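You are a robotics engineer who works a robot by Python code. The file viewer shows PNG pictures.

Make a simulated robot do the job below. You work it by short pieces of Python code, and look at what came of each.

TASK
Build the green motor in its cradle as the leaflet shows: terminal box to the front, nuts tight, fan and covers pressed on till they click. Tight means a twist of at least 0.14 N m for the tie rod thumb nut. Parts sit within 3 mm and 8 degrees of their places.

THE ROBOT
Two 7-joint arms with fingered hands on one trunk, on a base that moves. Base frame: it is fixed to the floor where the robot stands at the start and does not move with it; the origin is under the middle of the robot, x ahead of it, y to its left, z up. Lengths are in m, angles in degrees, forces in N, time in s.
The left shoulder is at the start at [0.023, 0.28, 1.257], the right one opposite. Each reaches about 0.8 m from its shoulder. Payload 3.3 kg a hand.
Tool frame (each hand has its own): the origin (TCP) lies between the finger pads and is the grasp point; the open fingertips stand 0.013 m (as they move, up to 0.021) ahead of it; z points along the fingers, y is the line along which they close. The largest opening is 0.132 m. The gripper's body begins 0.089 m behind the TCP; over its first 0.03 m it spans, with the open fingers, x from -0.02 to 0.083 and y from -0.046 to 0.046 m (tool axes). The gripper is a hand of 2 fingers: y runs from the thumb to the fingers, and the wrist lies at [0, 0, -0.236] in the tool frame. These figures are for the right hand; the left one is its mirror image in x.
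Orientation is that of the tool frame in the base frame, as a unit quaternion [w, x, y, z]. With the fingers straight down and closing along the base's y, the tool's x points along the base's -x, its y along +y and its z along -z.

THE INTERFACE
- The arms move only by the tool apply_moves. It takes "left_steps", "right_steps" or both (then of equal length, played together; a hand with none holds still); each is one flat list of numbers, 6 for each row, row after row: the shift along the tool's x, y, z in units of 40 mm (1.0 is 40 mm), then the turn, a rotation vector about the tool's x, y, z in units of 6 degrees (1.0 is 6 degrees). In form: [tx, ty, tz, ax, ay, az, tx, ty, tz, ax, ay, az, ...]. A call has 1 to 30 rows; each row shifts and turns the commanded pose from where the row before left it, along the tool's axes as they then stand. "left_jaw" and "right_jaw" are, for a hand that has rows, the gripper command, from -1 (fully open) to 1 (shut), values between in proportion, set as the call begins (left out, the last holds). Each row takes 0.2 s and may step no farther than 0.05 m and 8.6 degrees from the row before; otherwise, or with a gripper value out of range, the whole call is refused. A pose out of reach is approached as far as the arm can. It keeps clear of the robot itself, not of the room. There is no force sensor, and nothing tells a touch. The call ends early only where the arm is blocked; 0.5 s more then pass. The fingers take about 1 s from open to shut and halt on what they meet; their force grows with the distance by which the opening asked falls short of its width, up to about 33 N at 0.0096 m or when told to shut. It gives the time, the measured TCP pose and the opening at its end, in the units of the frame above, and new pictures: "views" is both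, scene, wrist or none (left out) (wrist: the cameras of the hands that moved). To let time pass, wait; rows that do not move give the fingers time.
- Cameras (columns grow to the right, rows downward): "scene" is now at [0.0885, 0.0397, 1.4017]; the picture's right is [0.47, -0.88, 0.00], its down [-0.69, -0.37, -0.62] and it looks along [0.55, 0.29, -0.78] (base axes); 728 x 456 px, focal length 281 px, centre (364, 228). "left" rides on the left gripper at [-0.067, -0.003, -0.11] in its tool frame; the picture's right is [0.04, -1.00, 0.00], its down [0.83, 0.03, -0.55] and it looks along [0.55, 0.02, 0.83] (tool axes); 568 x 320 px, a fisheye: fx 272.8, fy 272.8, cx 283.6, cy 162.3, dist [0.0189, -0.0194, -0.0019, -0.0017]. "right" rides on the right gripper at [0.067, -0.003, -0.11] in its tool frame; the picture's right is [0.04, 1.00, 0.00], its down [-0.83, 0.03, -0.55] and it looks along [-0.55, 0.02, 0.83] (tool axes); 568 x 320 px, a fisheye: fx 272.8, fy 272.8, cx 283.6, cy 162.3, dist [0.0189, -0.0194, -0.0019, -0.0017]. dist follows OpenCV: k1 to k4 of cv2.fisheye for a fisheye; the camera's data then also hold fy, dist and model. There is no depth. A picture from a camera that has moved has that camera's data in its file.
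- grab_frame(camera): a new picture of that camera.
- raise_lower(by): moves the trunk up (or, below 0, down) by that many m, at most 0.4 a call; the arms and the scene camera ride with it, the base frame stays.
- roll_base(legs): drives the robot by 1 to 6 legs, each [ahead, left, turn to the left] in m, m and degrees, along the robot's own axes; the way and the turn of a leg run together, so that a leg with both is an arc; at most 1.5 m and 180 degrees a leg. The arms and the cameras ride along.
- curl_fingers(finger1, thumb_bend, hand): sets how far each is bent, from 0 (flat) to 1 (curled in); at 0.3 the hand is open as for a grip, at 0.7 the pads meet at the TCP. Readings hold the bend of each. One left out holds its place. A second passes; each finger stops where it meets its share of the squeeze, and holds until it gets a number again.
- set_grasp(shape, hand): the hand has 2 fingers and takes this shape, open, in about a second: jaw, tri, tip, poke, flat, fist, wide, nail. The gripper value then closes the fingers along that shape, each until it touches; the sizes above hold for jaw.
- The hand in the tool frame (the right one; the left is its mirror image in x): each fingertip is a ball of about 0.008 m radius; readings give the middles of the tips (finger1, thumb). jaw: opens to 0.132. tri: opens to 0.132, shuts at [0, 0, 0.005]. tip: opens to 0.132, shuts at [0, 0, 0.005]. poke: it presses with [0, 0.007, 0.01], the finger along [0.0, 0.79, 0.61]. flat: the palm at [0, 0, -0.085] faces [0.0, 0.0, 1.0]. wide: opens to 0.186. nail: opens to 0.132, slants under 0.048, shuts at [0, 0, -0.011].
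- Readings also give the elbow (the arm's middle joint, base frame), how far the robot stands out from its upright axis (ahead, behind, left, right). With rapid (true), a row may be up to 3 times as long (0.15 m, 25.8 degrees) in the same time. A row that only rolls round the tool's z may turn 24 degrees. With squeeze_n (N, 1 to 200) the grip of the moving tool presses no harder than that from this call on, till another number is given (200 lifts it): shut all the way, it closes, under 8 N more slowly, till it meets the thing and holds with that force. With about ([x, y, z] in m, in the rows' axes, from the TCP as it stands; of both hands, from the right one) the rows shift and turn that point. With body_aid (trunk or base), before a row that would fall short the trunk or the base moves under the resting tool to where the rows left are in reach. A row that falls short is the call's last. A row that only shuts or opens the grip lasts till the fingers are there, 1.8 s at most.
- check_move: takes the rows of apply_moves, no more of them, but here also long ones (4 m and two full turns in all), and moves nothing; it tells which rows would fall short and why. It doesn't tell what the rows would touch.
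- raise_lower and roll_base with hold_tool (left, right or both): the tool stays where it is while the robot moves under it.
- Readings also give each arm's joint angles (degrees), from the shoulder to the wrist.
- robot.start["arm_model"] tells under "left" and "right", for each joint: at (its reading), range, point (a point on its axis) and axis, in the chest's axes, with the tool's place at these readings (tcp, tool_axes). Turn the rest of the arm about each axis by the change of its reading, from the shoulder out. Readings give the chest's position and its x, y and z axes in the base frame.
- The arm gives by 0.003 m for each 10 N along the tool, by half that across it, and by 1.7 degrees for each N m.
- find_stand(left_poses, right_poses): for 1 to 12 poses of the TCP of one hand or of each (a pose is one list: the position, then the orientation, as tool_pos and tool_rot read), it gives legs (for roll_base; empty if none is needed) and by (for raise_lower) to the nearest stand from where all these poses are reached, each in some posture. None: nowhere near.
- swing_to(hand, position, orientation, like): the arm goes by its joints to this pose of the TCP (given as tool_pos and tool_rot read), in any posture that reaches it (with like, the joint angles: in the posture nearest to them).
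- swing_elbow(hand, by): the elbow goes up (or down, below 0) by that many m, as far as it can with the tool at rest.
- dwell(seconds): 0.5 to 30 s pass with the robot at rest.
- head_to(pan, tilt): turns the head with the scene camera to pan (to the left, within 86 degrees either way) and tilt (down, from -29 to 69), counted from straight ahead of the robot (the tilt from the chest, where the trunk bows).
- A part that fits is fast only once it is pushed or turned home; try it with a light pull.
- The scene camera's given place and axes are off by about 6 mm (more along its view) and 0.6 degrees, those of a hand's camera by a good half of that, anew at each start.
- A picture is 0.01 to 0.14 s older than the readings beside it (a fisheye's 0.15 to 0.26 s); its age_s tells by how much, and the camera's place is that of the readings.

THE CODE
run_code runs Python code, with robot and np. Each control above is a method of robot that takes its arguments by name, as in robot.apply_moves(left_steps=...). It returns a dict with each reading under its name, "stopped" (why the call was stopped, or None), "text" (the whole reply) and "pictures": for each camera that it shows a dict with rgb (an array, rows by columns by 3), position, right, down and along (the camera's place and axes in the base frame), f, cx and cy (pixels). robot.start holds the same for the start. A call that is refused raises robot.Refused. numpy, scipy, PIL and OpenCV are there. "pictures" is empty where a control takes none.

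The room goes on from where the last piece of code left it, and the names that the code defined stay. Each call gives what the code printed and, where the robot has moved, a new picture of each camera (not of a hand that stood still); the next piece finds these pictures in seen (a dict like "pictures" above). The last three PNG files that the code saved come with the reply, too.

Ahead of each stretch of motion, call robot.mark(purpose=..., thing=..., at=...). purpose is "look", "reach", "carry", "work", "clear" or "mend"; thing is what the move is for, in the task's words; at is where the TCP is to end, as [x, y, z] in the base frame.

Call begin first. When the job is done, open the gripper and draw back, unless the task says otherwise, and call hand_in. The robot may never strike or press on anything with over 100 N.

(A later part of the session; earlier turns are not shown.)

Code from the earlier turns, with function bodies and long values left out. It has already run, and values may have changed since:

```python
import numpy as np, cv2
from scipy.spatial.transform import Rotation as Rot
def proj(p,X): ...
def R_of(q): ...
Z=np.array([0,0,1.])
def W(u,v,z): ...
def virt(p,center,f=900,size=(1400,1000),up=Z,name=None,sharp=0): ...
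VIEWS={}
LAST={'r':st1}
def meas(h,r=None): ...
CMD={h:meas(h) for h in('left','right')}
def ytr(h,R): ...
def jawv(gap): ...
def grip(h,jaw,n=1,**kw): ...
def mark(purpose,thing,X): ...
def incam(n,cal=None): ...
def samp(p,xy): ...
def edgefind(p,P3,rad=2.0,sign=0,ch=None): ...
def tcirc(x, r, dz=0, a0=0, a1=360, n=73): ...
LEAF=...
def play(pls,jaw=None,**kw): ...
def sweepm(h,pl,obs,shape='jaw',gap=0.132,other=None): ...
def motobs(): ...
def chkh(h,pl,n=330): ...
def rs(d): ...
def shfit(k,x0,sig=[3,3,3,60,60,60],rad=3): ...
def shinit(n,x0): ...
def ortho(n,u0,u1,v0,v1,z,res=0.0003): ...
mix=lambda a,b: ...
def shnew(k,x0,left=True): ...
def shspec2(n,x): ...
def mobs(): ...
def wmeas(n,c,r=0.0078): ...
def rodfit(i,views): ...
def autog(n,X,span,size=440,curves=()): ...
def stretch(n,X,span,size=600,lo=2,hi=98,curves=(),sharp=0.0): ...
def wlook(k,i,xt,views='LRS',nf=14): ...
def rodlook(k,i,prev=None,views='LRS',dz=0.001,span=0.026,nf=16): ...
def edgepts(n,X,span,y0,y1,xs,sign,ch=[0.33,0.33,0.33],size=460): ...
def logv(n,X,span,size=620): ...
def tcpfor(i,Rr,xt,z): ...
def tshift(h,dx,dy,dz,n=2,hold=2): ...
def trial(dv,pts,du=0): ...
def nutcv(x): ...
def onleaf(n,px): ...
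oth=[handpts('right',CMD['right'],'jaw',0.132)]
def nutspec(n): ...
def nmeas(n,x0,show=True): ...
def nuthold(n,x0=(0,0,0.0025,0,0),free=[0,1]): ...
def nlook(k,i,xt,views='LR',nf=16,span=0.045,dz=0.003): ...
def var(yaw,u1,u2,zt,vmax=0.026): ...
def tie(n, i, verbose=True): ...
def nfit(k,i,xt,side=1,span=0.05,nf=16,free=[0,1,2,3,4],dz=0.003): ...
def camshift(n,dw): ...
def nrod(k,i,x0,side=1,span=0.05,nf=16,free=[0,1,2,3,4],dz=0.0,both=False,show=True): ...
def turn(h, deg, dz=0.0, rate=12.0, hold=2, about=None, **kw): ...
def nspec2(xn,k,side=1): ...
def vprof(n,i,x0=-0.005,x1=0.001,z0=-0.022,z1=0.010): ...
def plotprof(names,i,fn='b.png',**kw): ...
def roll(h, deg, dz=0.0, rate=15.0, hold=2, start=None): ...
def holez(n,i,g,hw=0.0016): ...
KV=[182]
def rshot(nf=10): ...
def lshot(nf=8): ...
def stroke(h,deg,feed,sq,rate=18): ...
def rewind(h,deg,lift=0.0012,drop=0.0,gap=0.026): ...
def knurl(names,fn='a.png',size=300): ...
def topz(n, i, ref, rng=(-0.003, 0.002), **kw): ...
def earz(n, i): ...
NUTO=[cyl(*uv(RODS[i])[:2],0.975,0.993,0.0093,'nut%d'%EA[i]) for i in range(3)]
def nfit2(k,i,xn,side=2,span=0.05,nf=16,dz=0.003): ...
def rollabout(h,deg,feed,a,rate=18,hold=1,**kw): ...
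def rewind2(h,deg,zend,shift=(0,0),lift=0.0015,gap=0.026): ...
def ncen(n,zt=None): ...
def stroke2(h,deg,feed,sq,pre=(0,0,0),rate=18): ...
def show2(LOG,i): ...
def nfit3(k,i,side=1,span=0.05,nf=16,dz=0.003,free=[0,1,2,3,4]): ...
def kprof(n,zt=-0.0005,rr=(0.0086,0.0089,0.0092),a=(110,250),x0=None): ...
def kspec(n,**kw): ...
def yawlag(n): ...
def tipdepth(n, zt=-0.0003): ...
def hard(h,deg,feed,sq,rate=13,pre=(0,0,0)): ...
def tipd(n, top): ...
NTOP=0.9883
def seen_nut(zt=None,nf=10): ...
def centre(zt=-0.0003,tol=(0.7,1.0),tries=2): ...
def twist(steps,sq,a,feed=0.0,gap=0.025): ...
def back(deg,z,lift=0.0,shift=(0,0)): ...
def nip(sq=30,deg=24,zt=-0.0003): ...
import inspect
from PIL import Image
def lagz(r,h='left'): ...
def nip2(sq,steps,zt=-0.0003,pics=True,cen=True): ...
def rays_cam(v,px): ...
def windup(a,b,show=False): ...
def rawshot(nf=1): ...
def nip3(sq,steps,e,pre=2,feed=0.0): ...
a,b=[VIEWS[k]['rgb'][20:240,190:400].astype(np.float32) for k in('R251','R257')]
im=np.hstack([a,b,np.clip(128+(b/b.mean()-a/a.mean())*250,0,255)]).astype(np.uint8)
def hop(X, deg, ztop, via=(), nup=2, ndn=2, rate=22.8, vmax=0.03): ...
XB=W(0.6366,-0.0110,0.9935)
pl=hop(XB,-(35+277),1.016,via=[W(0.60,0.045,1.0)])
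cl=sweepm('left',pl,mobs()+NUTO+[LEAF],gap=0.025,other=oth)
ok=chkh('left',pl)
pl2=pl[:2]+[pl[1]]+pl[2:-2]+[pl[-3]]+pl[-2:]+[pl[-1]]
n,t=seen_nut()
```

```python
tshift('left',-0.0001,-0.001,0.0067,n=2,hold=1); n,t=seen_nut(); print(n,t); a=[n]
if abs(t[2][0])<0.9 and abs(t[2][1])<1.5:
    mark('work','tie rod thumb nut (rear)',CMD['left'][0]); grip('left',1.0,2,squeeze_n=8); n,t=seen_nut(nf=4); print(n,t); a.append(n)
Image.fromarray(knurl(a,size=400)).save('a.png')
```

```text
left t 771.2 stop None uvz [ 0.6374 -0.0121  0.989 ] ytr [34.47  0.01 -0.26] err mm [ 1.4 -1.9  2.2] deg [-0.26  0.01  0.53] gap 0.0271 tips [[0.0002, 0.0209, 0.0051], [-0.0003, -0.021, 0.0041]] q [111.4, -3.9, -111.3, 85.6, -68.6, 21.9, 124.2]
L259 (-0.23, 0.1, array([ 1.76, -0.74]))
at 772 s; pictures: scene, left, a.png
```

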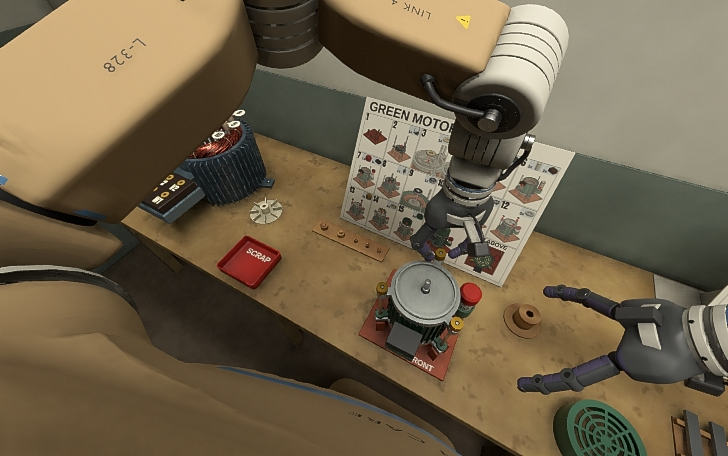

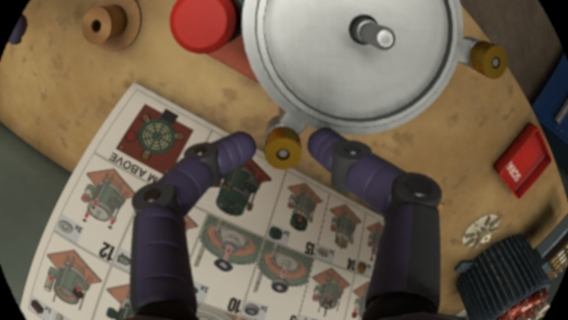

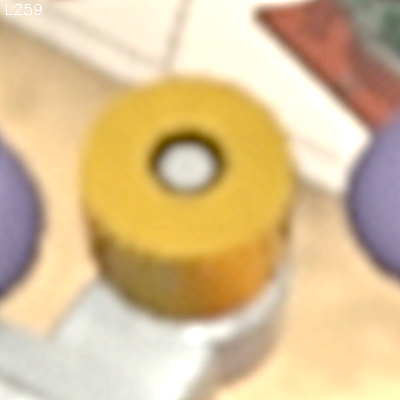

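```python
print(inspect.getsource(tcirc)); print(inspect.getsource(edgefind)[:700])
def hgt(n,verbose=False):
    # height of the TCP from the apparent size of the shield's ring
    c_=incam(n); rd=VIEWS[n]['read']; p0=np.array(rd['left_tool_pos']); cR=VIEWS[n]['cmd'][1]; R0=R_of(rd['left_tool_rot'])
    xt=R0.inv().apply(W(0.5675,-0.0112,0.9777)-p0); nz=R0.inv().apply([0,0,-1.]); x=np.r_[xt,-nz[1],nz[0],0]
    a=np.radians(np.arange(0,360,3)); B_=np.c_[np.cos(a),np.sin(a),0*a]
    def ring(x,r): return x[:3]+Rot.from_rotvec(x[3:6]).apply(B_*r)
    px=proj(c_,ring(x,0.047)); m=(px[:,1]>6)&(px[:,0]>20)&(px[:,0]<548)
    def cost(y,w):
        x_=x.copy(); x_[:3]=y; I=[samp(c_,proj(c_,ring(x_,0.047+d)[m])[None])[0].mean(-1) for d in(-w,0,w)]; return np.mean(I[1]/(0.5*(I[0]+I[2])))
    from scipy.optimize import minimize
    best=min(((cost(xt+np.array([i,j,k])*0.001,0.0015),i,j,k) for i in(-2,-1,0,1,2) for j in(-2,-1,0,1,2) for k in(-1,0,1)))
    y0=xt+np.array(best[1:])*0.001
    s=minimize(lambda d:cost(y0+d*1e-3,0.0012),np.zeros(3),method='Nelder-Mead',options=dict(initial_simplex=np.r_[np.zeros((1,3)),np.eye(3)*0.5],xatol=0.01,fatol=1e-6))
    y=y0+s.x*1e-3; D=R0.apply(y); return 0.9777-D[2],p0[2],s.fun,m.sum()
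for n in ['L222','L224','L226','L229','L231','L232','L233','L242','L245','L249','L250','L254','L256','L258','L259']:
    z,zr,f,m=hgt(n); print(n,round(z,4),zr,round((z-zr)*1e3,1),'cmd',round(VIEWS[n]['cmd'][0][2],4),round((z-VIEWS[n]['cmd'][0][2])*1e3,1),round(f,3),m)
```

```text
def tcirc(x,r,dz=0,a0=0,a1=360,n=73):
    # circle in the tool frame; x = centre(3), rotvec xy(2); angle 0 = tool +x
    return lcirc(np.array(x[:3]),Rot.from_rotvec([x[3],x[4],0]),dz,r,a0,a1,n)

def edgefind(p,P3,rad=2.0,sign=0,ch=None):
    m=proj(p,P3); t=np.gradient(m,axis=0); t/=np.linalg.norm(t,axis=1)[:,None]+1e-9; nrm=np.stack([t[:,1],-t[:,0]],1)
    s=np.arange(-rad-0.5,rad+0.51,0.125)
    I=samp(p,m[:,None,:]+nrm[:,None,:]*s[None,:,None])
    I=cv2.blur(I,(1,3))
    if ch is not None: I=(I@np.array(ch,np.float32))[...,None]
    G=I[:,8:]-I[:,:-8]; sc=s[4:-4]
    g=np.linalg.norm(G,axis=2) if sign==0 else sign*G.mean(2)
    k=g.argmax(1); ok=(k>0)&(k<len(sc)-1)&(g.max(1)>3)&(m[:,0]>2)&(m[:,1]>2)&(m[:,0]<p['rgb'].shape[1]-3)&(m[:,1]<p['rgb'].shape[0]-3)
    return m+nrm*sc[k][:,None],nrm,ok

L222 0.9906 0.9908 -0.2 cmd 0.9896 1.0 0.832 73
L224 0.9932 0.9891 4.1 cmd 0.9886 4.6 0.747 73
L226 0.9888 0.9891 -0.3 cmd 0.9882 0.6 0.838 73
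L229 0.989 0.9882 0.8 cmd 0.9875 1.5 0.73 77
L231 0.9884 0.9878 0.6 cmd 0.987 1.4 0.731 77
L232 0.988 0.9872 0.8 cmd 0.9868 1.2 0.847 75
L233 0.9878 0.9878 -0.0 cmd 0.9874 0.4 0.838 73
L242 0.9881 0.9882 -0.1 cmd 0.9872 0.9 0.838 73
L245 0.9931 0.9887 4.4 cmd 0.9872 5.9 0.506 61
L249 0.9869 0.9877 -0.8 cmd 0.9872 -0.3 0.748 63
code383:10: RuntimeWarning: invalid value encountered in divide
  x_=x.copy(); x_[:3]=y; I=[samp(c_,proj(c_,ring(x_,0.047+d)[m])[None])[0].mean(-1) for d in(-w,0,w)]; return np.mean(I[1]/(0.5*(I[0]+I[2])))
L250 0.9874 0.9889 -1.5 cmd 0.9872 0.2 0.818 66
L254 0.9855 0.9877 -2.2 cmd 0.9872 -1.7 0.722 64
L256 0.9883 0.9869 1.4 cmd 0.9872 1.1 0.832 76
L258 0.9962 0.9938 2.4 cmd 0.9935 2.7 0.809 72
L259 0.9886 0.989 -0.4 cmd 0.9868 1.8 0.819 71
at 772 s; pictures: none, as the robot has not moved
```

```python
def ztn(extra=0.0):
    return 0.5*(LAST['r']['left_tool_pos'][2]+CMD['left'][0][2]+0.0009)-NTOP-extra
tshift('left',0.0013,-0.0005,0.0003,n=1,hold=2); n,t=seen_nut(ztn(0.0003)); print(n,t); a=[n]
if -1.1<t[2][0]<0.7 and abs(t[2][1])<1.5:
    mark('work','tie rod thumb nut (rear)',CMD['left'][0]); grip('left',1.0,2,squeeze_n=8); n,t=seen_nut(ztn(0.0003),nf=4); print(n,t); a.append(n)
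Image.fromarray(knurl(a,size=400)).save('a.png')
```

```text
left t 772.6 stop None uvz [ 0.6372 -0.0112  0.9888] ytr [34.37  0.06 -0.15] err mm [ 0.4 -2.1  2.3] deg [-0.15  0.06  0.63] gap 0.0271 tips [[0.0002, 0.0209, 0.0051], [-0.0003, -0.021, 0.0041]] q [111.4, -3.8, -111.3, 85.6, -68.6, 21.9, 124.1]
L260 (-0.05, 0.33, array([ 0.05, -0.71]))
left t 777.1 stop None uvz [ 0.637  -0.0111  0.9886] ytr [34.37  0.06 -0.15] err mm [ 0.3 -2.   2.1] deg [-0.15  0.06  0.63] gap 0.0108 tips [[0.0009, 0.0122, 0.0053], [-0.0005, -0.0131, 0.0043]] q [111.4, -3.8, -111.3, 85.6, -68.6, 21.9, 124.1]
L261 (0.14, 0.07, array([-0.05,  0.11]))
at 777 s; pictures: scene, left, a.png
```

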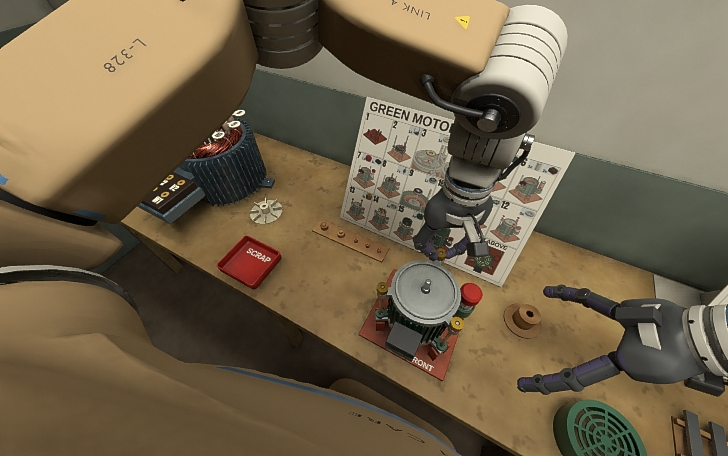

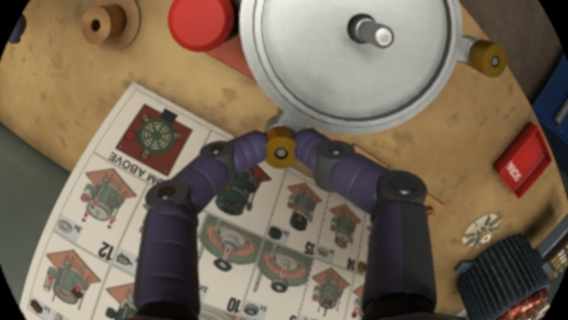

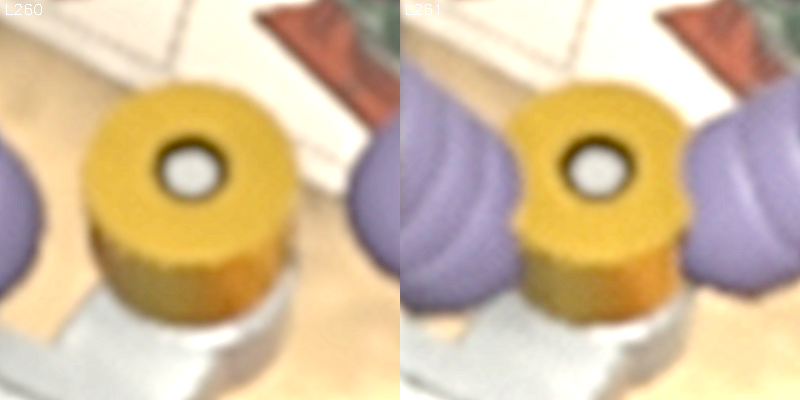

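```python
a=[]
p_start=meas('left')[0]
for deg,fd in[(85,0.0003),(87,0.0002)]:
    play({'left':roll('left',deg,fd,rate=18,hold=1)}); rawshot(); n,t=seen_nut(ztn(0.0),nf=3); a.append(n)
    w=np.linalg.norm((meas('left')[0]-p_start)[:2]); print(n,t,'walk',round(w*1e3,1))
    if w>0.0035 or abs(t[2][0])>2 or LAST['r']['left_finger_gap']<0.007: print('halt'); break
Image.fromarray(knurl(a,size=400)).save('a.png')
```

```text
left t 779.0 stop None uvz [ 0.6369 -0.0107  0.989 ] ytr [-50.66   0.18  -0.18] err mm [ 0.2 -1.7  2.8] deg [-0.18  0.18  0.66] gap 0.0091 tips [[0.0002, 0.0102, 0.005], [-0.0003, -0.0117, 0.0042]] q [120.4, -7.4, -125.3, 89.4, -50.5, 29.6, 47.4]
L263 (0.05, -0.53, array([-1.22, -0.24])) walk 0.4
left t 783.0 stop None uvz [ 0.6352 -0.0119  0.9885] ytr [-137.68    0.21    0.15] err mm [-1.5 -2.8  2.5] deg [0.15 0.21 0.68] gap 0.0112 tips [[0.0005, 0.0109, 0.0042], [-0.0003, -0.0117, 0.0042]] q [120.8, -7.5, -125.6, 89.6, -49.9, 29.8, -39.4]
L265 (-1.25, -1.08, array([-2.17,  1.55])) walk 1.9
halt
at 784 s; pictures: scene, left, a.png
```

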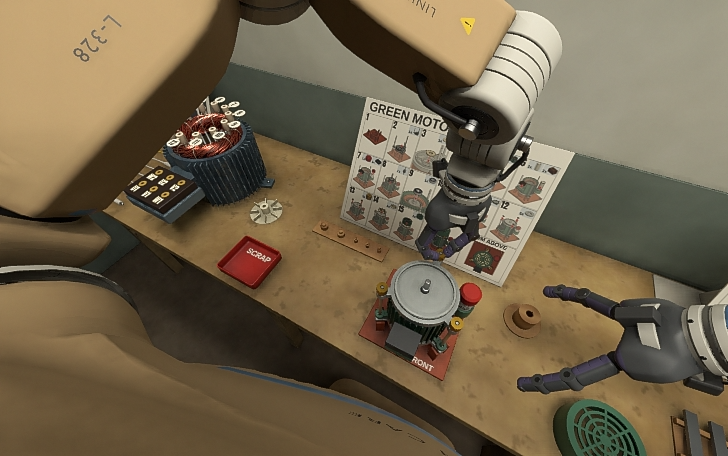

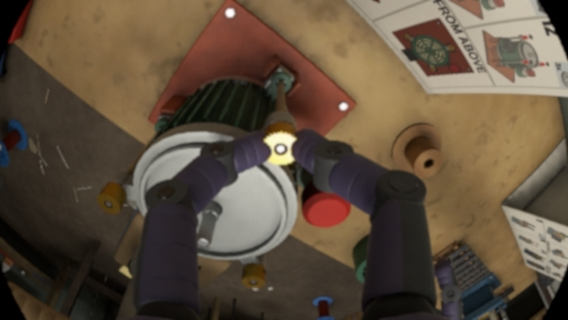

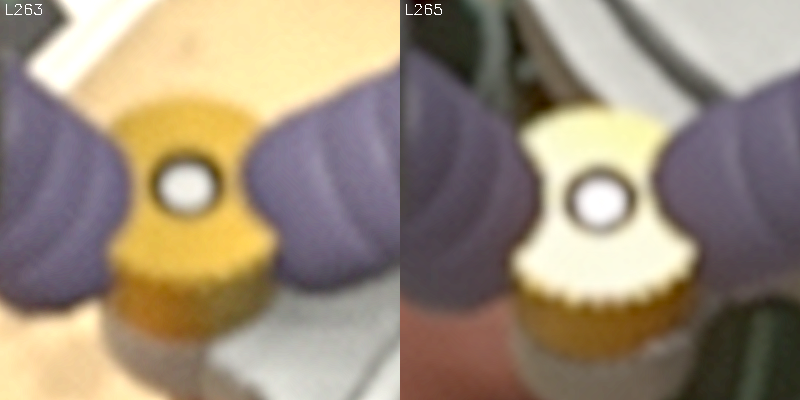

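```python
grip('left',jawv(0.024),2,squeeze_n=12); n,t=seen_nut(ztn(),nf=6); print(n,t)
for a_ in ['L264','L265']:
    w=windup(a_,n); print('twist held',round(w[2]/1.7,3))
Image.fromarray(knurl(['L264','L265',n],size=400)).save('a.png')
n=rshot(); KV[0]+=1; print(n,earz(n,0),earz(n,2))
```

```text
left t 788.9 stop None uvz [ 0.6366 -0.0115  0.986 ] ytr [-137.58   -0.05    0.16] err mm [-0.1 -2.4 -0. ] deg [ 0.16 -0.05  0.58] gap 0.0234 tips [[0.0003, 0.0187, 0.0048], [0.0006, -0.0217, 0.005]] q [120.5, -7.6, -125.7, 89.6, -49.9, 29.5, -39.3]
L266 (-0.86, 0.24, array([-0.98, -0.76]))
L264 L266 n 164 med 0.14 turn (tool axes) deg [-0.145 -0.235 -0.106] sd [0.008 0.009 0.007] cam shift mm [-0.24  0.58  1.01]
twist held -0.062
L265 L266 n 169 med 0.15 turn (tool axes) deg [-0.119 -0.179  0.008] sd [0.008 0.009 0.007] cam shift mm [-0.01  0.56  1.08]
twist held 0.005
R267 0.0 0.2
at 795 s; pictures: scene, left, a.png
```

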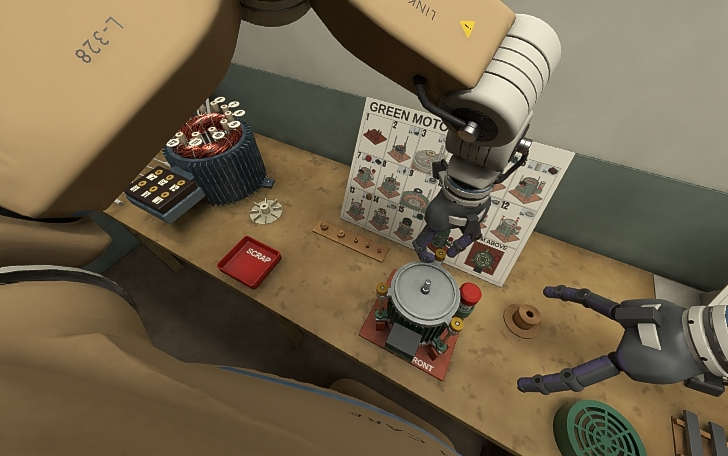

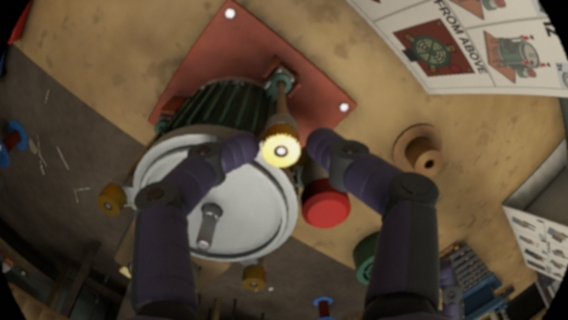

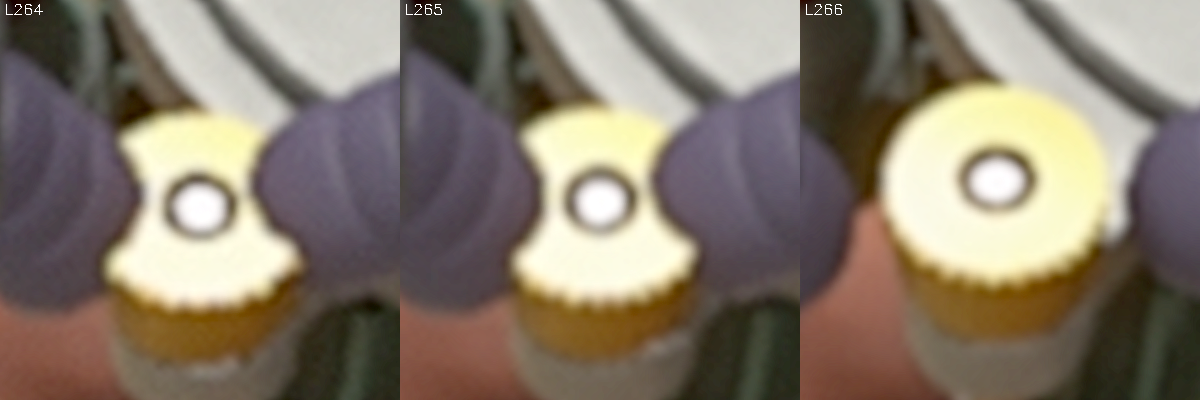

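```python
for n in [n for n in VIEWS if n[0]=='L' and n[1:].isdigit() and (183<=int(n[1:])<=205 or 212<=int(n[1:])<=219)]:
    rd=VIEWS[n]['read']; print(n,rd['t'],rd['left_shape'],'gap',rd['left_finger_gap'],'tips',np.round(np.array(rd['left_fingertips'])[:,1:]*1e3,1).tolist(),round(rd['left_tool_pos'][2],4))
def nutfit(n,zt):
    c_=incam(n); x=np.r_[0,0,zt,0,0,0.]
    # centre from the dark ring round the rod tip
    g=np.arange(-0.004,0.00401,0.0002); a=np.radians(np.arange(0,360,12)); B_=np.c_[np.cos(a),np.sin(a),0*a]
    def sc(cx,cy):
        c0=np.array([cx,cy,zt]); I=[samp(c_,proj(c_,c0+B_*r_)[None])[0] for r_ in(0.0029,0.0042)]
        return (I[1][:,0]-I[1][:,2]).mean()-(I[0][:,0]-I[0][:,2]).mean()+(I[1][:,0].mean()-I[0][:,0].mean())
    b=max((sc(i,j),i,j) for i in g[::2] for j in g[::2]); g2=np.arange(-0.0004,0.00041,0.00005)
    b=max((sc(b[1]+i,b[2]+j),b[1]+i,b[2]+j) for i in g2 for j in g2); return np.array([b[1],b[2],zt])
def teeth(n,zt=0.0,a0=135,a1=225):
    c_=incam(n); c0=nutfit(n,zt); a=np.arange(a0,a1,0.5); B_=np.c_[np.cos(np.radians(a)),np.sin(np.radians(a)),0*a]
    rs=np.arange(0.0070,0.0111,0.0001); I=np.stack([samp(c_,proj(c_,c0+B_*r_)[None])[0][:,:2].mean(1) for r_ in rs]); return a,rs,I,c0
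ims=[]
for n in ['L266','L265','L263','L260','L256','L242','L239','L233']:
    a,rs,I,c0=teeth(n); s=I[14:27].mean(0); s=s-cv2.GaussianBlur(s[None],(0,0),14)[0]; w=np.hanning(len(a)+40)[20:-20]
    Ns=np.arange(20,45); F=np.array([(s*w*np.exp(-1j*N*np.radians(a))).sum() for N in Ns]); k=np.abs(F).argmax()
    print(n,np.round(c0*1e3,2),'teeth',Ns[k],round(abs(F[k])/w.sum(),2))
    J=np.clip((I-I.min())/(I.max()-I.min()),0,1)*255; ims.append(cv2.resize(J.astype(np.uint8),(720,100),interpolation=cv2.INTER_CUBIC))
Image.fromarray(np.vstack(ims)).save('a.png')
```

```text
L183 485.2 jaw gap 0.012 tips [[13.4, 6.1], [-14.3, 3.7]] 0.9904
L184 491.2 jaw gap 0.0158 tips [[13.4, 4.3], [-14.5, 3.8]] 0.9896
L185 495.9 jaw gap 0.0152 tips [[14.2, 5.6], [-14.5, 3.8]] 0.99
L186 502.0 jaw gap 0.014 tips [[14.8, 4.4], [-14.2, 5.4]] 0.9892
L187 506.6 jaw gap 0.0134 tips [[12.7, 4.1], [-13.1, 3.8]] 0.9904
L188 513.1 jaw gap 0.0155 tips [[13.8, 5.7], [-16.3, 3.6]] 0.9902
L189 517.5 jaw gap 0.013 tips [[8.2, 2.0], [-8.9, 1.5]] 0.995
L190 519.8 jaw gap 0.0269 tips [[20.5, 5.0], [-22.7, 5.5]] 0.9995
L191 519.8 jaw gap 0.0269 tips [[20.5, 5.0], [-22.7, 5.5]] 0.9995
L192 522.4 jaw gap 0.0117 tips [[13.8, 4.3], [-15.0, 4.3]] 0.988
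L193 525.8 jaw gap 0.0094 tips [[11.3, 4.6], [-12.2, 4.3]] 0.9906
L194 532.6 jaw gap 0.0305 tips [[22.7, 5.4], [-23.0, 4.2]] 0.8562
L195 534.1 jaw gap 0.0231 tips [[19.8, 4.1], [-21.3, 5.4]] 0.836
L196 536.0 jaw gap 0.0155 tips [[13.6, 5.4], [-14.9, 3.4]] 0.8339
L197 541.3 jaw gap 0.0149 tips [[13.6, 5.4], [-14.9, 3.4]] 1.0148
L198 542.6 jaw gap 0.0149 tips [[13.6, 5.4], [-14.9, 3.4]] 1.0028
L199 543.5 jaw gap 0.0149 tips [[13.6, 5.4], [-14.9, 3.4]] 1.0013
L200 544.2 jaw gap 0.0149 tips [[13.6, 5.4], [-14.9, 3.4]] 1.0013
L201 545.6 jaw gap 0.0149 tips [[13.6, 5.4], [-14.9, 3.4]] 0.9964
L202 546.6 jaw gap 0.0144 tips [[13.6, 5.4], [-14.9, 3.4]] 0.9931
L204 551.0 jaw gap 0.013 tips [[13.6, 5.4], [-13.6, 4.4]] 0.9917
L205 556.1 jaw gap 0.0262 tips [[21.2, 5.7], [-20.3, 3.6]] 0.993
L212 600.2 jaw gap 0.0305 tips [[23.0, 4.8], [-24.5, 5.3]] 0.8549
L213 601.5 jaw gap 0.0243 tips [[19.4, 4.6], [-20.4, 4.2]] 0.8349
L214 602.2 jaw gap 0.026 tips [[19.4, 4.6], [-21.3, 3.6]] 0.834
L215 604.4 jaw gap 0.0142 tips [[14.5, 5.4], [-14.7, 4.5]] 0.8348
L216 610.2 jaw gap 0.0122 tips [[14.5, 5.4], [-14.7, 4.5]] 1.0113
L217 611.3 jaw gap 0.0122 tips [[14.5, 5.4], [-14.7, 4.5]] 1.0041
L218 612.0 jaw gap 0.0122 tips [[14.5, 5.4], [-14.7, 4.5]] 1.0045
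L219 614.1 jaw gap 0.0115 tips [[10.5, 3.6], [-12.6, 4.1]] 1.0003
L266 [-0.3  0.1  0. ] teeth 31 1.42
L265 [-2.3   0.25  0.  ] teeth 32 1.81
L263 [-0.75 -0.75  0.  ] teeth 21 0.45
L260 [ 0.7  -0.35  0.  ] teeth 30 0.26
L256 [ 1.95 -1.4   0.  ] teeth 20 1.52
L242 [-1.1 -1.4  0. ] teeth 23 1.06
L239 [-3.35 -1.1   0.  ] teeth 30 1.39
L233 [ 0.9  -0.05  0.  ] teeth 20 1.28
at 795 s; pictures: a.png
```

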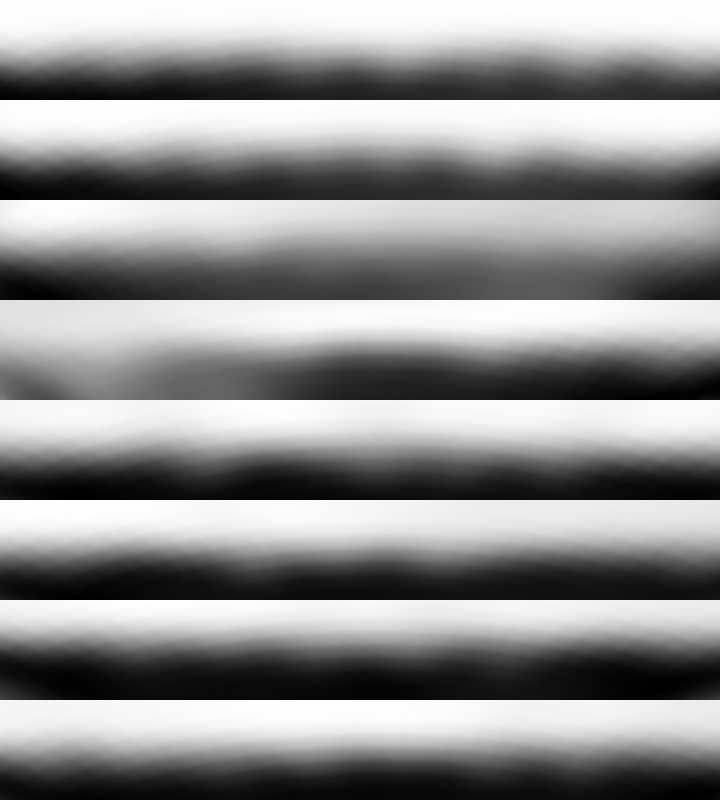

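```python
def holec(n):
    v=VIEWS[n]; I=v['rgb'].astype(np.float32); y=np.clip((I[...,0]-I[...,2])/(I[...,0]+10),0,1)
    sub=cv2.resize(I[128:178,258:308],None,fx=8,fy=8,interpolation=cv2.INTER_CUBIC); R_=sub[...,0]
    yy,xx=np.mgrid[:400,:400]; cx,cy=200,200; top=np.percentile(R_[130:270,130:270],80)
    for k in range(6):
        m=(xx-cx)**2+(yy-cy)**2<(75 if k<2 else 62)**2; w=np.clip((top*0.85-R_)/(top*0.3),0,1)*m; cx,cy=(xx*w).sum()/w.sum(),(yy*w).sum()/w.sum()
    return cx/8+258,cy/8+128,sub
ims=[]
for n in ['L196','L197','L198','L199','L200','L215','L216','L217','L218']:
    cx,cy,sub=holec(n); print(n,VIEWS[n]['read']['t'],round(cx,2),round(cy,2)); s=np.clip(sub/np.percentile(sub,99)*255,0,255).astype(np.uint8).copy(); cv2.circle(s,(int((cx-258)*8),int((cy-128)*8)),3,(255,0,0),-1); ims.append(cv2.resize(s,(280,280)))
ims.append(ims[0]*0); Image.fromarray(np.vstack([np.hstack(ims[:5]),np.hstack(ims[5:])])).save('a.png')
```

```text
L196 536.0 281.71 148.5
L197 541.3 281.59 148.76
L198 542.6 281.6 148.65
L199 543.5 281.53 148.73
L200 544.2 281.54 148.73
L215 604.4 280.73 151.93
L216 610.2 279.7 153.52
L217 611.3 279.85 153.48
L218 612.0 279.83 153.54
at 795 s; pictures: a.png
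```

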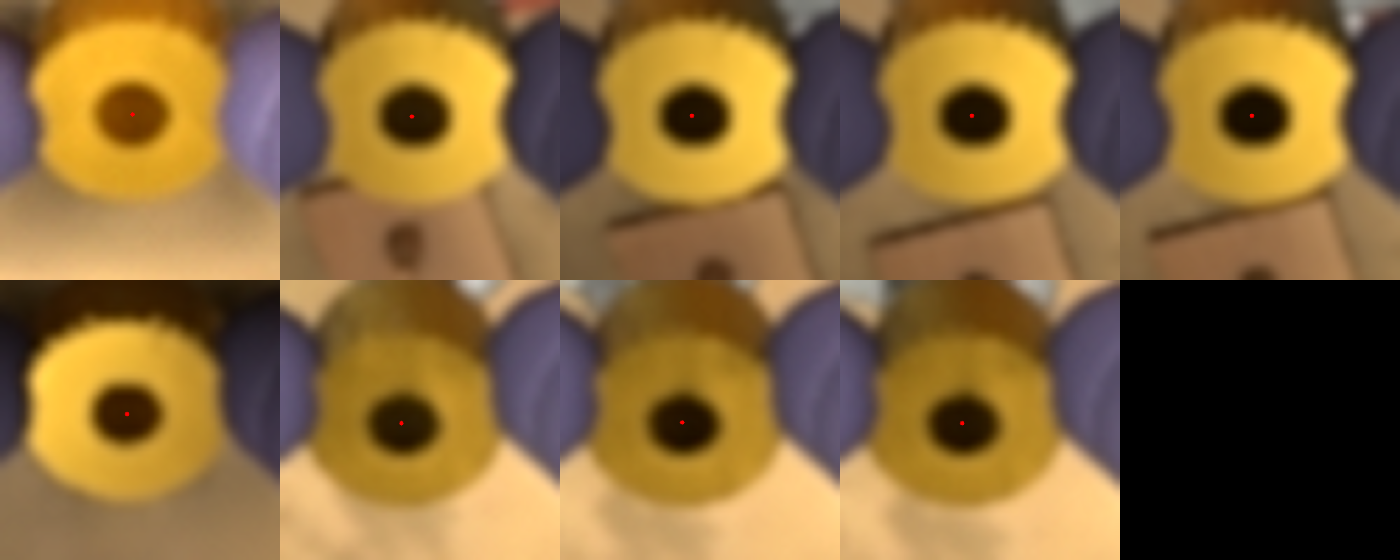

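```python
def pix(n):
    return np.round(nutfit(n,0.0)[:2]*1e3,2)
def firm(sq,steps,a=(0,0),gap=0.024):
    h='left'; a=np.array([a[0],a[1],0.0]); before=meas(h)
    def info(tag,r):
        d=R_of(r['left_tool_rot']).inv().apply(np.array(r['left_tool_pos'])-before[0])
        print(tag,'t',r['t'],'walk',np.round(d*1e3,1),'lag',lagz(r),'gap',r['left_finger_gap'],'tips',np.round(np.array(r['left_fingertips'])[:,1:]*1e3,1).tolist(),'q7',r['left_joint angles'][6],r['stopped']); return d
    S=[]
    for s in steps: S+=[0,0,0,0,0,s/6]
    r1=robot.apply_moves(left_steps=[float(x) for x in S+[0]*12],left_jaw=1.0,squeeze_n=sq,about=[float(x) for x in a]); LAST['r']=r1
    p,R_=CMD[h]; R2=R_*Rot.from_euler('z',sum(steps),degrees=True); CMD[h]=(p+R_.apply(a)-R2.apply(a),R2); d=info('twist',r1)
    A=[rawshot()]
    if np.hypot(d[0],d[1])<0.0035: A.append(rawshot(2))
    r2=robot.apply_moves(left_steps=[0.0]*18,left_jaw=jawv(gap),squeeze_n=12); LAST['r']=r2; info('open',r2)
    n=rawshot(5); print(n,pix(n))
    for a_ in A:
        w=windup(a_,n); print('   twist held N m',round(w[2]/1.7,3),pix(a_))
    return A+[n]
p,R_=CMD['left']; D=R_.apply([-0.0005,-0.0002,0]); CMDb=(p+D,R_)
play({'left':[CMDb]*3},{'left':1.0},squeeze_n=7); n0=rawshot(2); e=pix(n0); print(n0,e)
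A=[n0]
if -1.3<e[0]<0.9: A+=firm(16,[5,12,14,12,6,3,1.5,0.7])
Image.fromarray(knurl(A,size=360)).save('a.png')
```

```text
left t 800.1 stop None uvz [ 0.6372 -0.0128  0.99  ] ytr [-137.58    0.07    0.61] err mm [-0.  -3.9  4. ] deg [0.61 0.07 0.58] gap 0.0089 tips [[-0.0006, 0.013, 0.0037], [0.0002, -0.0102, 0.0044]] q [120.9, -7.3, -125.4, 89.8, -49.8, 29.5, -39.1]
L268 [-3.15  2.  ]
at 801 s; pictures: scene, left, a.png
```

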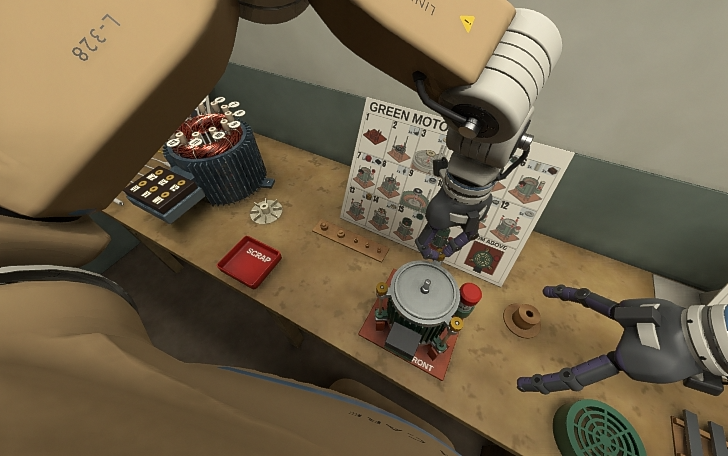

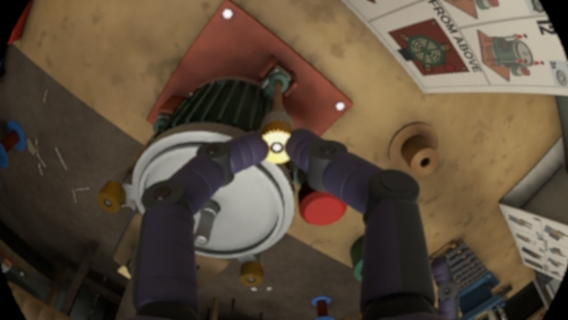

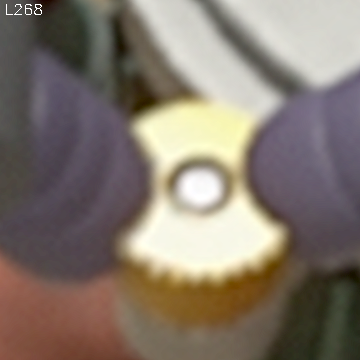

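```python
p,R_=CMD['left']; play({'left':[(p+Z*0.0012,R_),(p+Z*0.0025,R_),(p+Z*0.0025,R_),(p+Z*0.0025,R_)]},{'left':jawv(0.024)},squeeze_n=7)
n=rawshot(4); print(n,pix(n)); w=windup('L268',n); w=windup('L266',n)
Image.fromarray(knurl(['L266','L268',n],size=360)).save('a.png')
```

```text
left t 805.3 stop None uvz [ 0.637  -0.0113  0.9893] ytr [-137.68    0.11    0.2 ] err mm [-0.2 -2.4  0.8] deg [0.2  0.11 0.68] gap 0.0247 tips [[-0.0003, 0.0202, 0.0055], [0.0003, -0.0213, 0.0046]] q [120.7, -7.5, -125.6, 89.4, -50.0, 29.8, -39.4]
L269 [-1.15  0.  ]
L268 L269 n 153 med 0.21 turn (tool axes) deg [-0.527 -0.109  0.005] sd [0.013 0.014 0.013] cam shift mm [-0.1   1.71  0.68]
L266 L269 n 165 med 0.1 turn (tool axes) deg [-0.024  0.146 -0.043] sd [0.004 0.005 0.004] cam shift mm [-0.19 -0.03 -0.66]
at 805 s; pictures: scene, left, a.png
```

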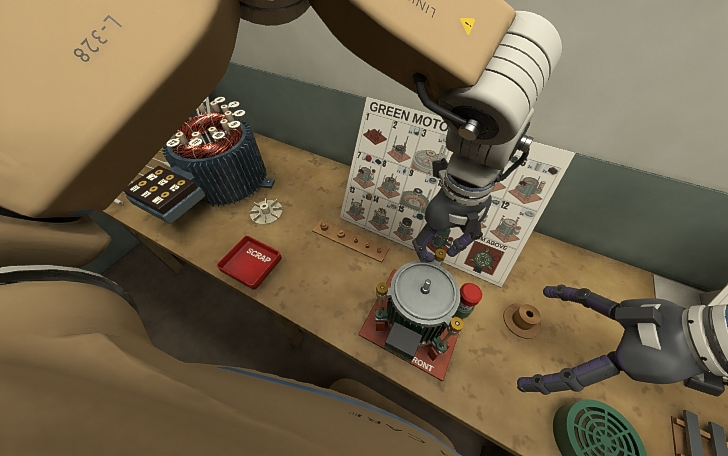

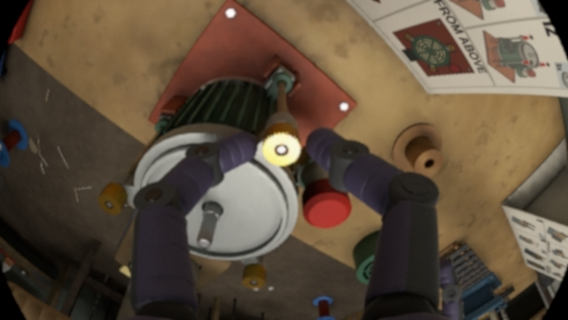

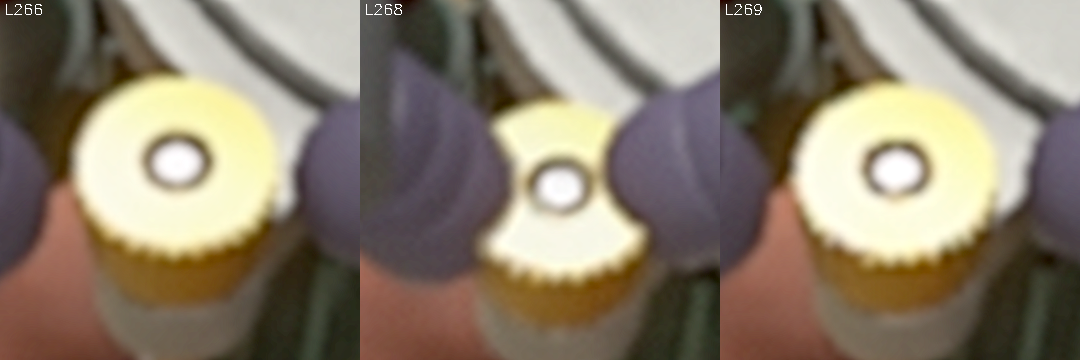

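```python
p,R_=CMD['left']; D=R_.apply([-0.0004,0,0]); play({'left':[(p+D,R_)]*4},{'left':1.0},squeeze_n=7); n0=rawshot(2); e=pix(n0); print(n0,e); windup('L269',n0)
A=[n0]
if -1.7<e[0]<0.5: A+=firm(16,[5,12,14,12,6,3,1.5,0.7])
Image.fromarray(knurl(A,size=360)).save('a.png')
```

```text
left t 807.0 stop None uvz [ 0.6375 -0.0113  0.9918] ytr [-137.68    0.11    0.2 ] err mm [-0.1 -2.7  3.3] deg [0.2  0.11 0.68] gap 0.006 tips [[0.0002, 0.0117, 0.0052], [-0.0002, -0.0107, 0.0052]] q [121.0, -7.5, -125.6, 89.3, -50.1, 30.2, -39.5]
L270 [-2.85  0.9 ]
L269 L270 n 159 med 0.3 turn (tool axes) deg [ 0.111  0.067 -0.01 ] sd [0.02  0.022 0.023] cam shift mm [-0.43 -1.33 -1.5 ]
at 808 s; pictures: scene, left, a.png
```

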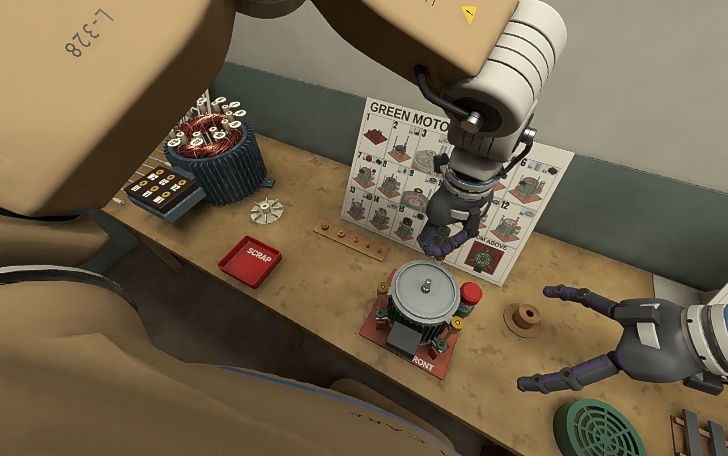

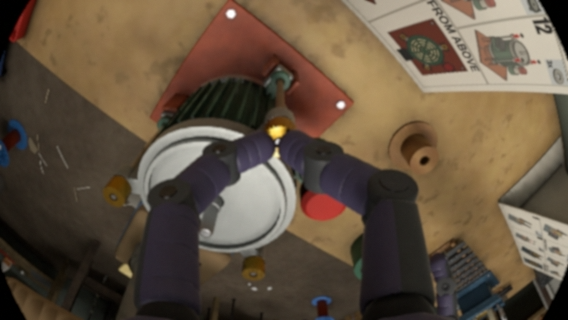

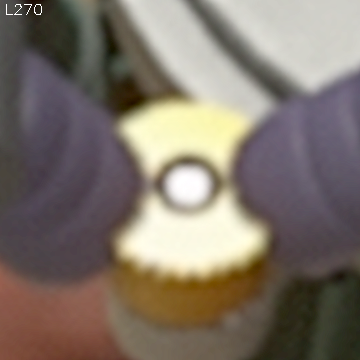

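```python
n1=rshot(3); KV[0]+=1; l1=rawshot(2); r=robot.grab_frame(camera='left'); print(r['text'][:300])
p,R_=CMD['left']; mark('mend','tie rod thumb nut (rear)',p+Z*0.001)
play({'left':[(p+Z*0.003,R_),(p+Z*0.003,R_),(p+Z*0.001,R_),(p+Z*0.001,R_),(p+Z*0.001,R_)]},{'left':jawv(0.024)},squeeze_n=7)
n2=rshot(6); KV[0]+=1; l2=rawshot(4); print(n1,n2,earz(n1,0),earz(n1,2),earz(n2,0),earz(n2,2),pix(l2))
ims=[cv2.resize(VIEWS[k]['rgb'][120:260,185:385],None,fx=3.6,fy=3.6,interpolation=cv2.INTER_CUBIC)[::-1,::-1] for k in('R267',n1,n2)]
ims=[np.clip(i.astype(np.float32)*1.5,0,255).astype(np.uint8) for i in ims]
Image.fromarray(np.vstack([np.hstack(ims[:2]),np.hstack([ims[2],cv2.resize(knurl([l1,l2],size=360),(720,360)).repeat(1,0)[np.clip(np.arange(504),0,359)]])])).save('a.png')
```

```text
taken
left t 816.7 stop None uvz [ 0.6374 -0.0109  0.9924] ytr [-137.68    0.11    0.2 ] err mm [-0.2 -2.2  2.9] deg [0.2  0.11 0.68] gap 0.0238 tips [[0.0, 0.0203, 0.0054], [-0.0005, -0.0208, 0.0047]] q [121.0, -7.5, -125.4, 89.5, -50.2, 30.1, -39.3]
R271 R273 0.4 0.5 0.2 0.2 [-2.1   0.65]
at 817 s; pictures: scene, left, a.png
```

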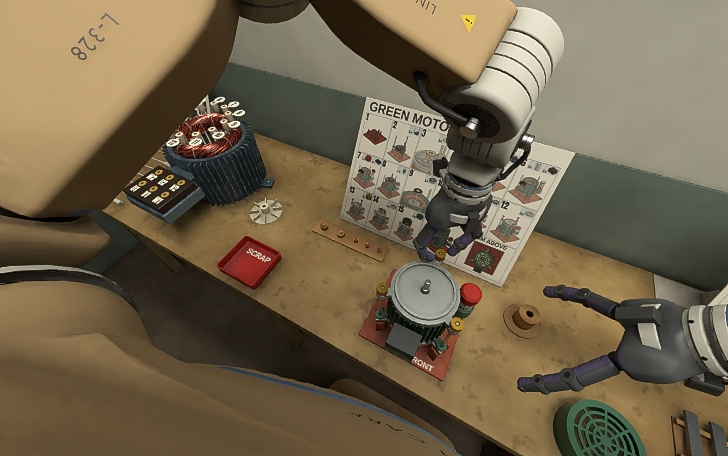

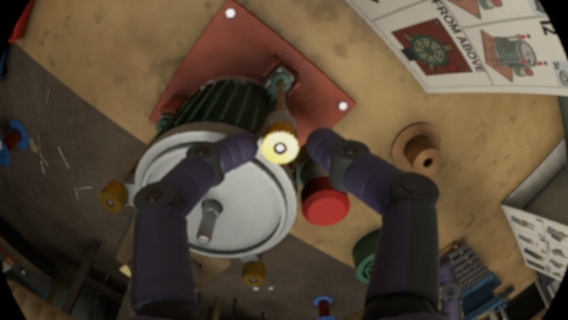

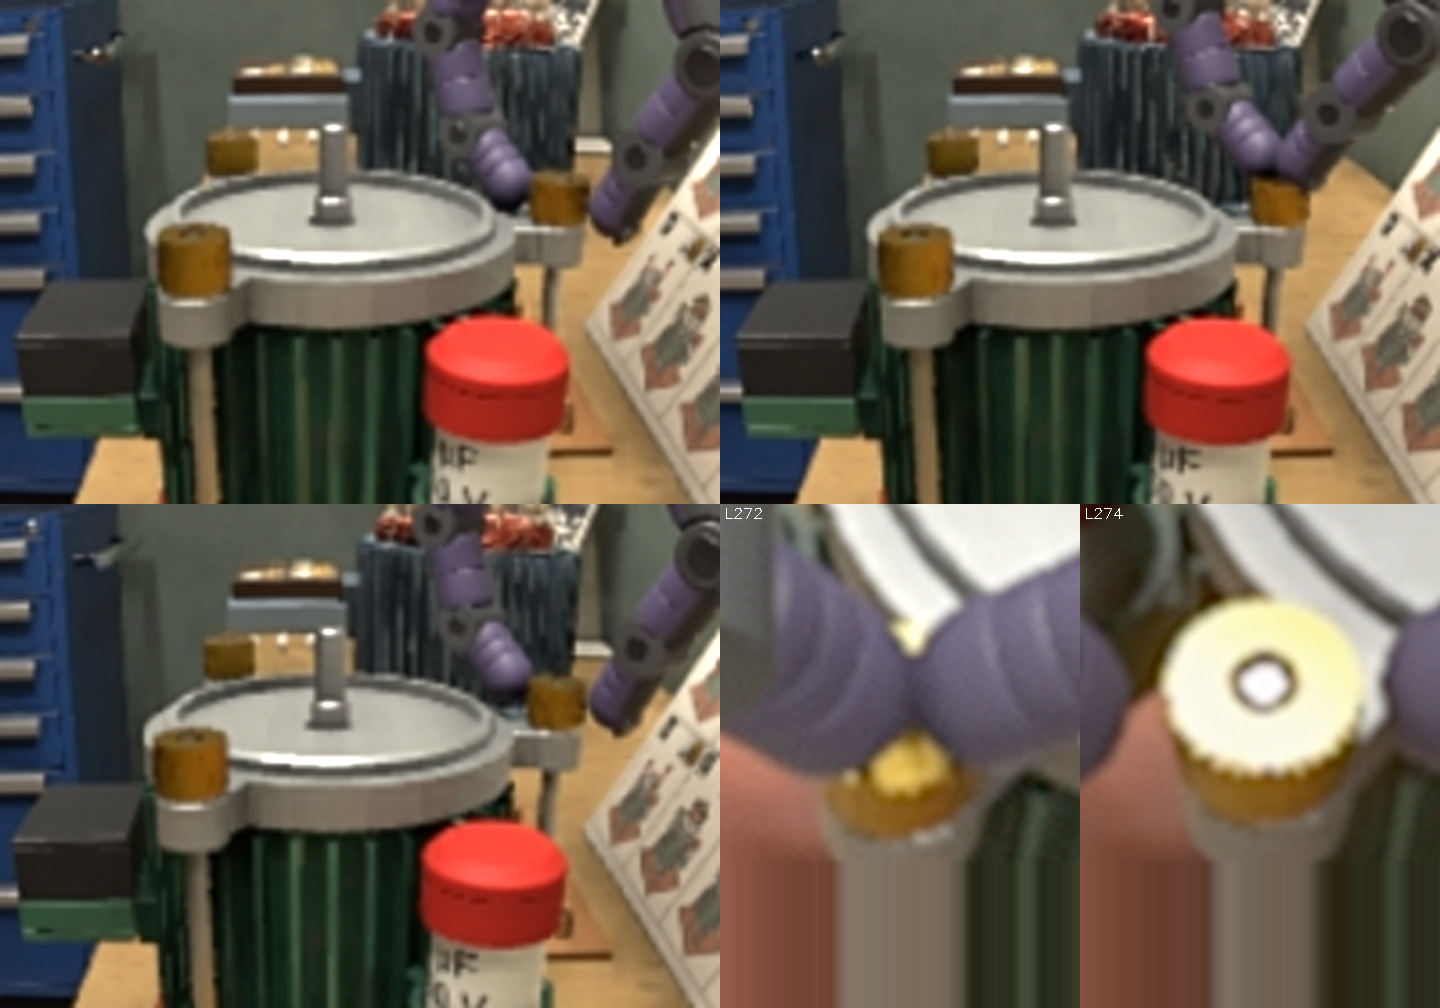

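```python
p,R_=CMD['left']; X=np.r_[p[:2],1.004]; mark('reach','tie rod thumb nut (rear)',X)
play({'left':[(p+(X-p)*f,R_) for f in(0.5,1,1,1)]},{'left':jawv(0.016)})
def nutat(n,zt,g0=(0,0)):
    c_=incam(n); a=np.radians(np.arange(0,360,12)); B_=np.c_[np.cos(a),np.sin(a),0*a]
    def sc(cx,cy):
        c0=np.array([cx,cy,zt]); I=[samp(c_,proj(c_,c0+B_*r_)[None])[0] for r_ in(0.0029,0.0043)]
        return (I[1][:,0]-I[1][:,2]).mean()-(I[0][:,0]-I[0][:,2]).mean()+(I[1][:,0].mean()-I[0][:,0].mean())
    g=np.arange(-0.004,0.00401,0.0004); b=max((sc(g0[0]+i,g0[1]+j),g0[0]+i,g0[1]+j) for i in g for j in g); g2=np.arange(-0.0004,0.00041,0.00005)
    b=max((sc(b[1]+i,b[2]+j),b[1]+i,b[2]+j) for i in g2 for j in g2); return np.round(np.array(b[1:])*1e3,2)
def kn(names,zc=0.010,size=360,span=0.045):
    ims=[]
    for n in names:
        c_=incam(n); q=virt(c_,np.array([0,0.0,zc]),f=size*0.14/span,size=(size,size),up=np.array([0,0,-1.]),sharp=1.0); im=q['rgb'].astype(np.float32); im=(np.clip(im/np.percentile(im,98),0,1)**0.7*255).astype(np.uint8).copy(); cv2.putText(im,n,(4,14),0,0.5,(255,255,255),1); ims.append(im)
    return np.hstack(ims)
n=rawshot(5); zt=ztn(); print(n,zt,nutat(n,zt)); windup('L274',n); windup('L269','L274')
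Image.fromarray(kn([n])).save('a.png')
```

```text
left t 818.0 stop None uvz [ 0.6369 -0.012   1.0049] ytr [-137.68    0.11    0.2 ] err mm [-0.6 -3.4  0.9] deg [0.2  0.11 0.68] gap 0.0149 tips [[-0.0001, 0.0153, 0.0054], [-0.0002, -0.0157, 0.0053]] q [122.8, -7.1, -124.5, 89.6, -50.9, 31.7, -39.5]
L275 0.016599999999999948 [-1.    1.25]
L274 L275 n 153 med 0.7 turn (tool axes) deg [0.426 0.53  0.092] sd [0.085 0.076 0.072] cam shift mm [-1.09 -2.01 -6.73]
L269 L274 n 164 med 0.22 turn (tool axes) deg [-0.013  0.072  0.042] sd [0.013 0.016 0.012] cam shift mm [-0.15 -1.36 -0.88]
at 818 s; pictures: scene, left, a.png
```

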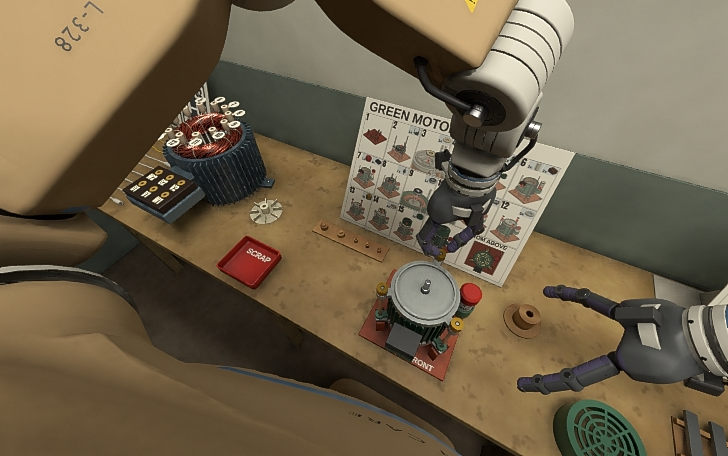

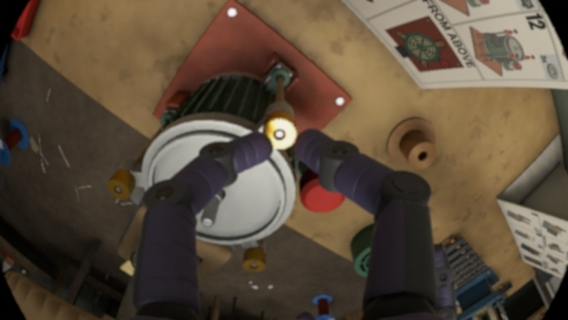

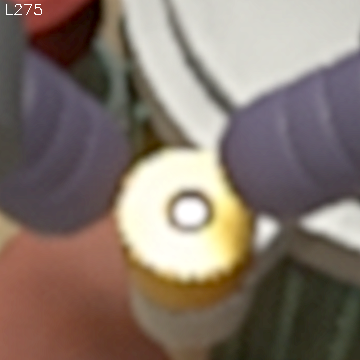

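```python
p,R_=CMD['left']; X=np.r_[(p+W(0,0.0005,0))[:2],0.9995]; mark('work','tie rod thumb nut (rear)',np.r_[X[:2],0.9865])
play({'left':[(np.r_[X[:2],1.004],R_),(np.r_[X[:2],1.002],R_),(X,R_),(X,R_),(X,R_)]},{'left':jawv(0.004)},squeeze_n=25)
P0=rawshot(4); r_=rshot(3); KV[0]+=1
def side(names,box=(120,260,185,385),k=3.6):
    return np.hstack([np.clip(cv2.resize(VIEWS[n]['rgb'][box[0]:box[1],box[2]:box[3]],None,fx=k,fy=k,interpolation=cv2.INTER_CUBIC)[::-1,::-1].astype(np.float32)*1.5,0,255).astype(np.uint8) for n in names])
def withm(n,zt,size=504,span=0.045):
    c_=incam(n); q=virt(c_,np.array([0,0.0,0.010]),f=size*0.14/span,size=(size,size),up=np.array([0,0,-1.]),sharp=1.0); im=q['rgb'].astype(np.float32); im=(np.clip(im/np.percentile(im,98),0,1)**0.7*255).astype(np.uint8).copy()
    for rr,dz in[(0.0091,0),(0.0033,0)]:
        for x in proj(q,tcirc(np.r_[0,0,zt+dz,0,0,0],rr,0,0,360,40)): cv2.circle(im,(int(x[0]),int(x[1])),1,(255,0,0),-1)
    cv2.putText(im,n,(4,14),0,0.5,(255,255,255),1); return im
zt=LAST['r']['left_tool_pos'][2]-NTOP; print(zt)
Image.fromarray(np.hstack([withm(P0,zt),side([r_])])).save('a.png')
```

```text
left t 819.3 stop None uvz [ 0.637  -0.009   1.0002] ytr [-137.68    0.11    0.2 ] err mm [-0.5 -0.9  0.7] deg [0.2  0.11 0.68] gap 0.004 tips [[-0.0004, 0.0094, 0.005], [-0.0001, -0.0106, 0.0043]] q [122.2, -7.0, -124.8, 89.6, -50.8, 31.1, -39.6]
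0.011900000000000022
at 821 s; pictures: scene, left, a.png
```

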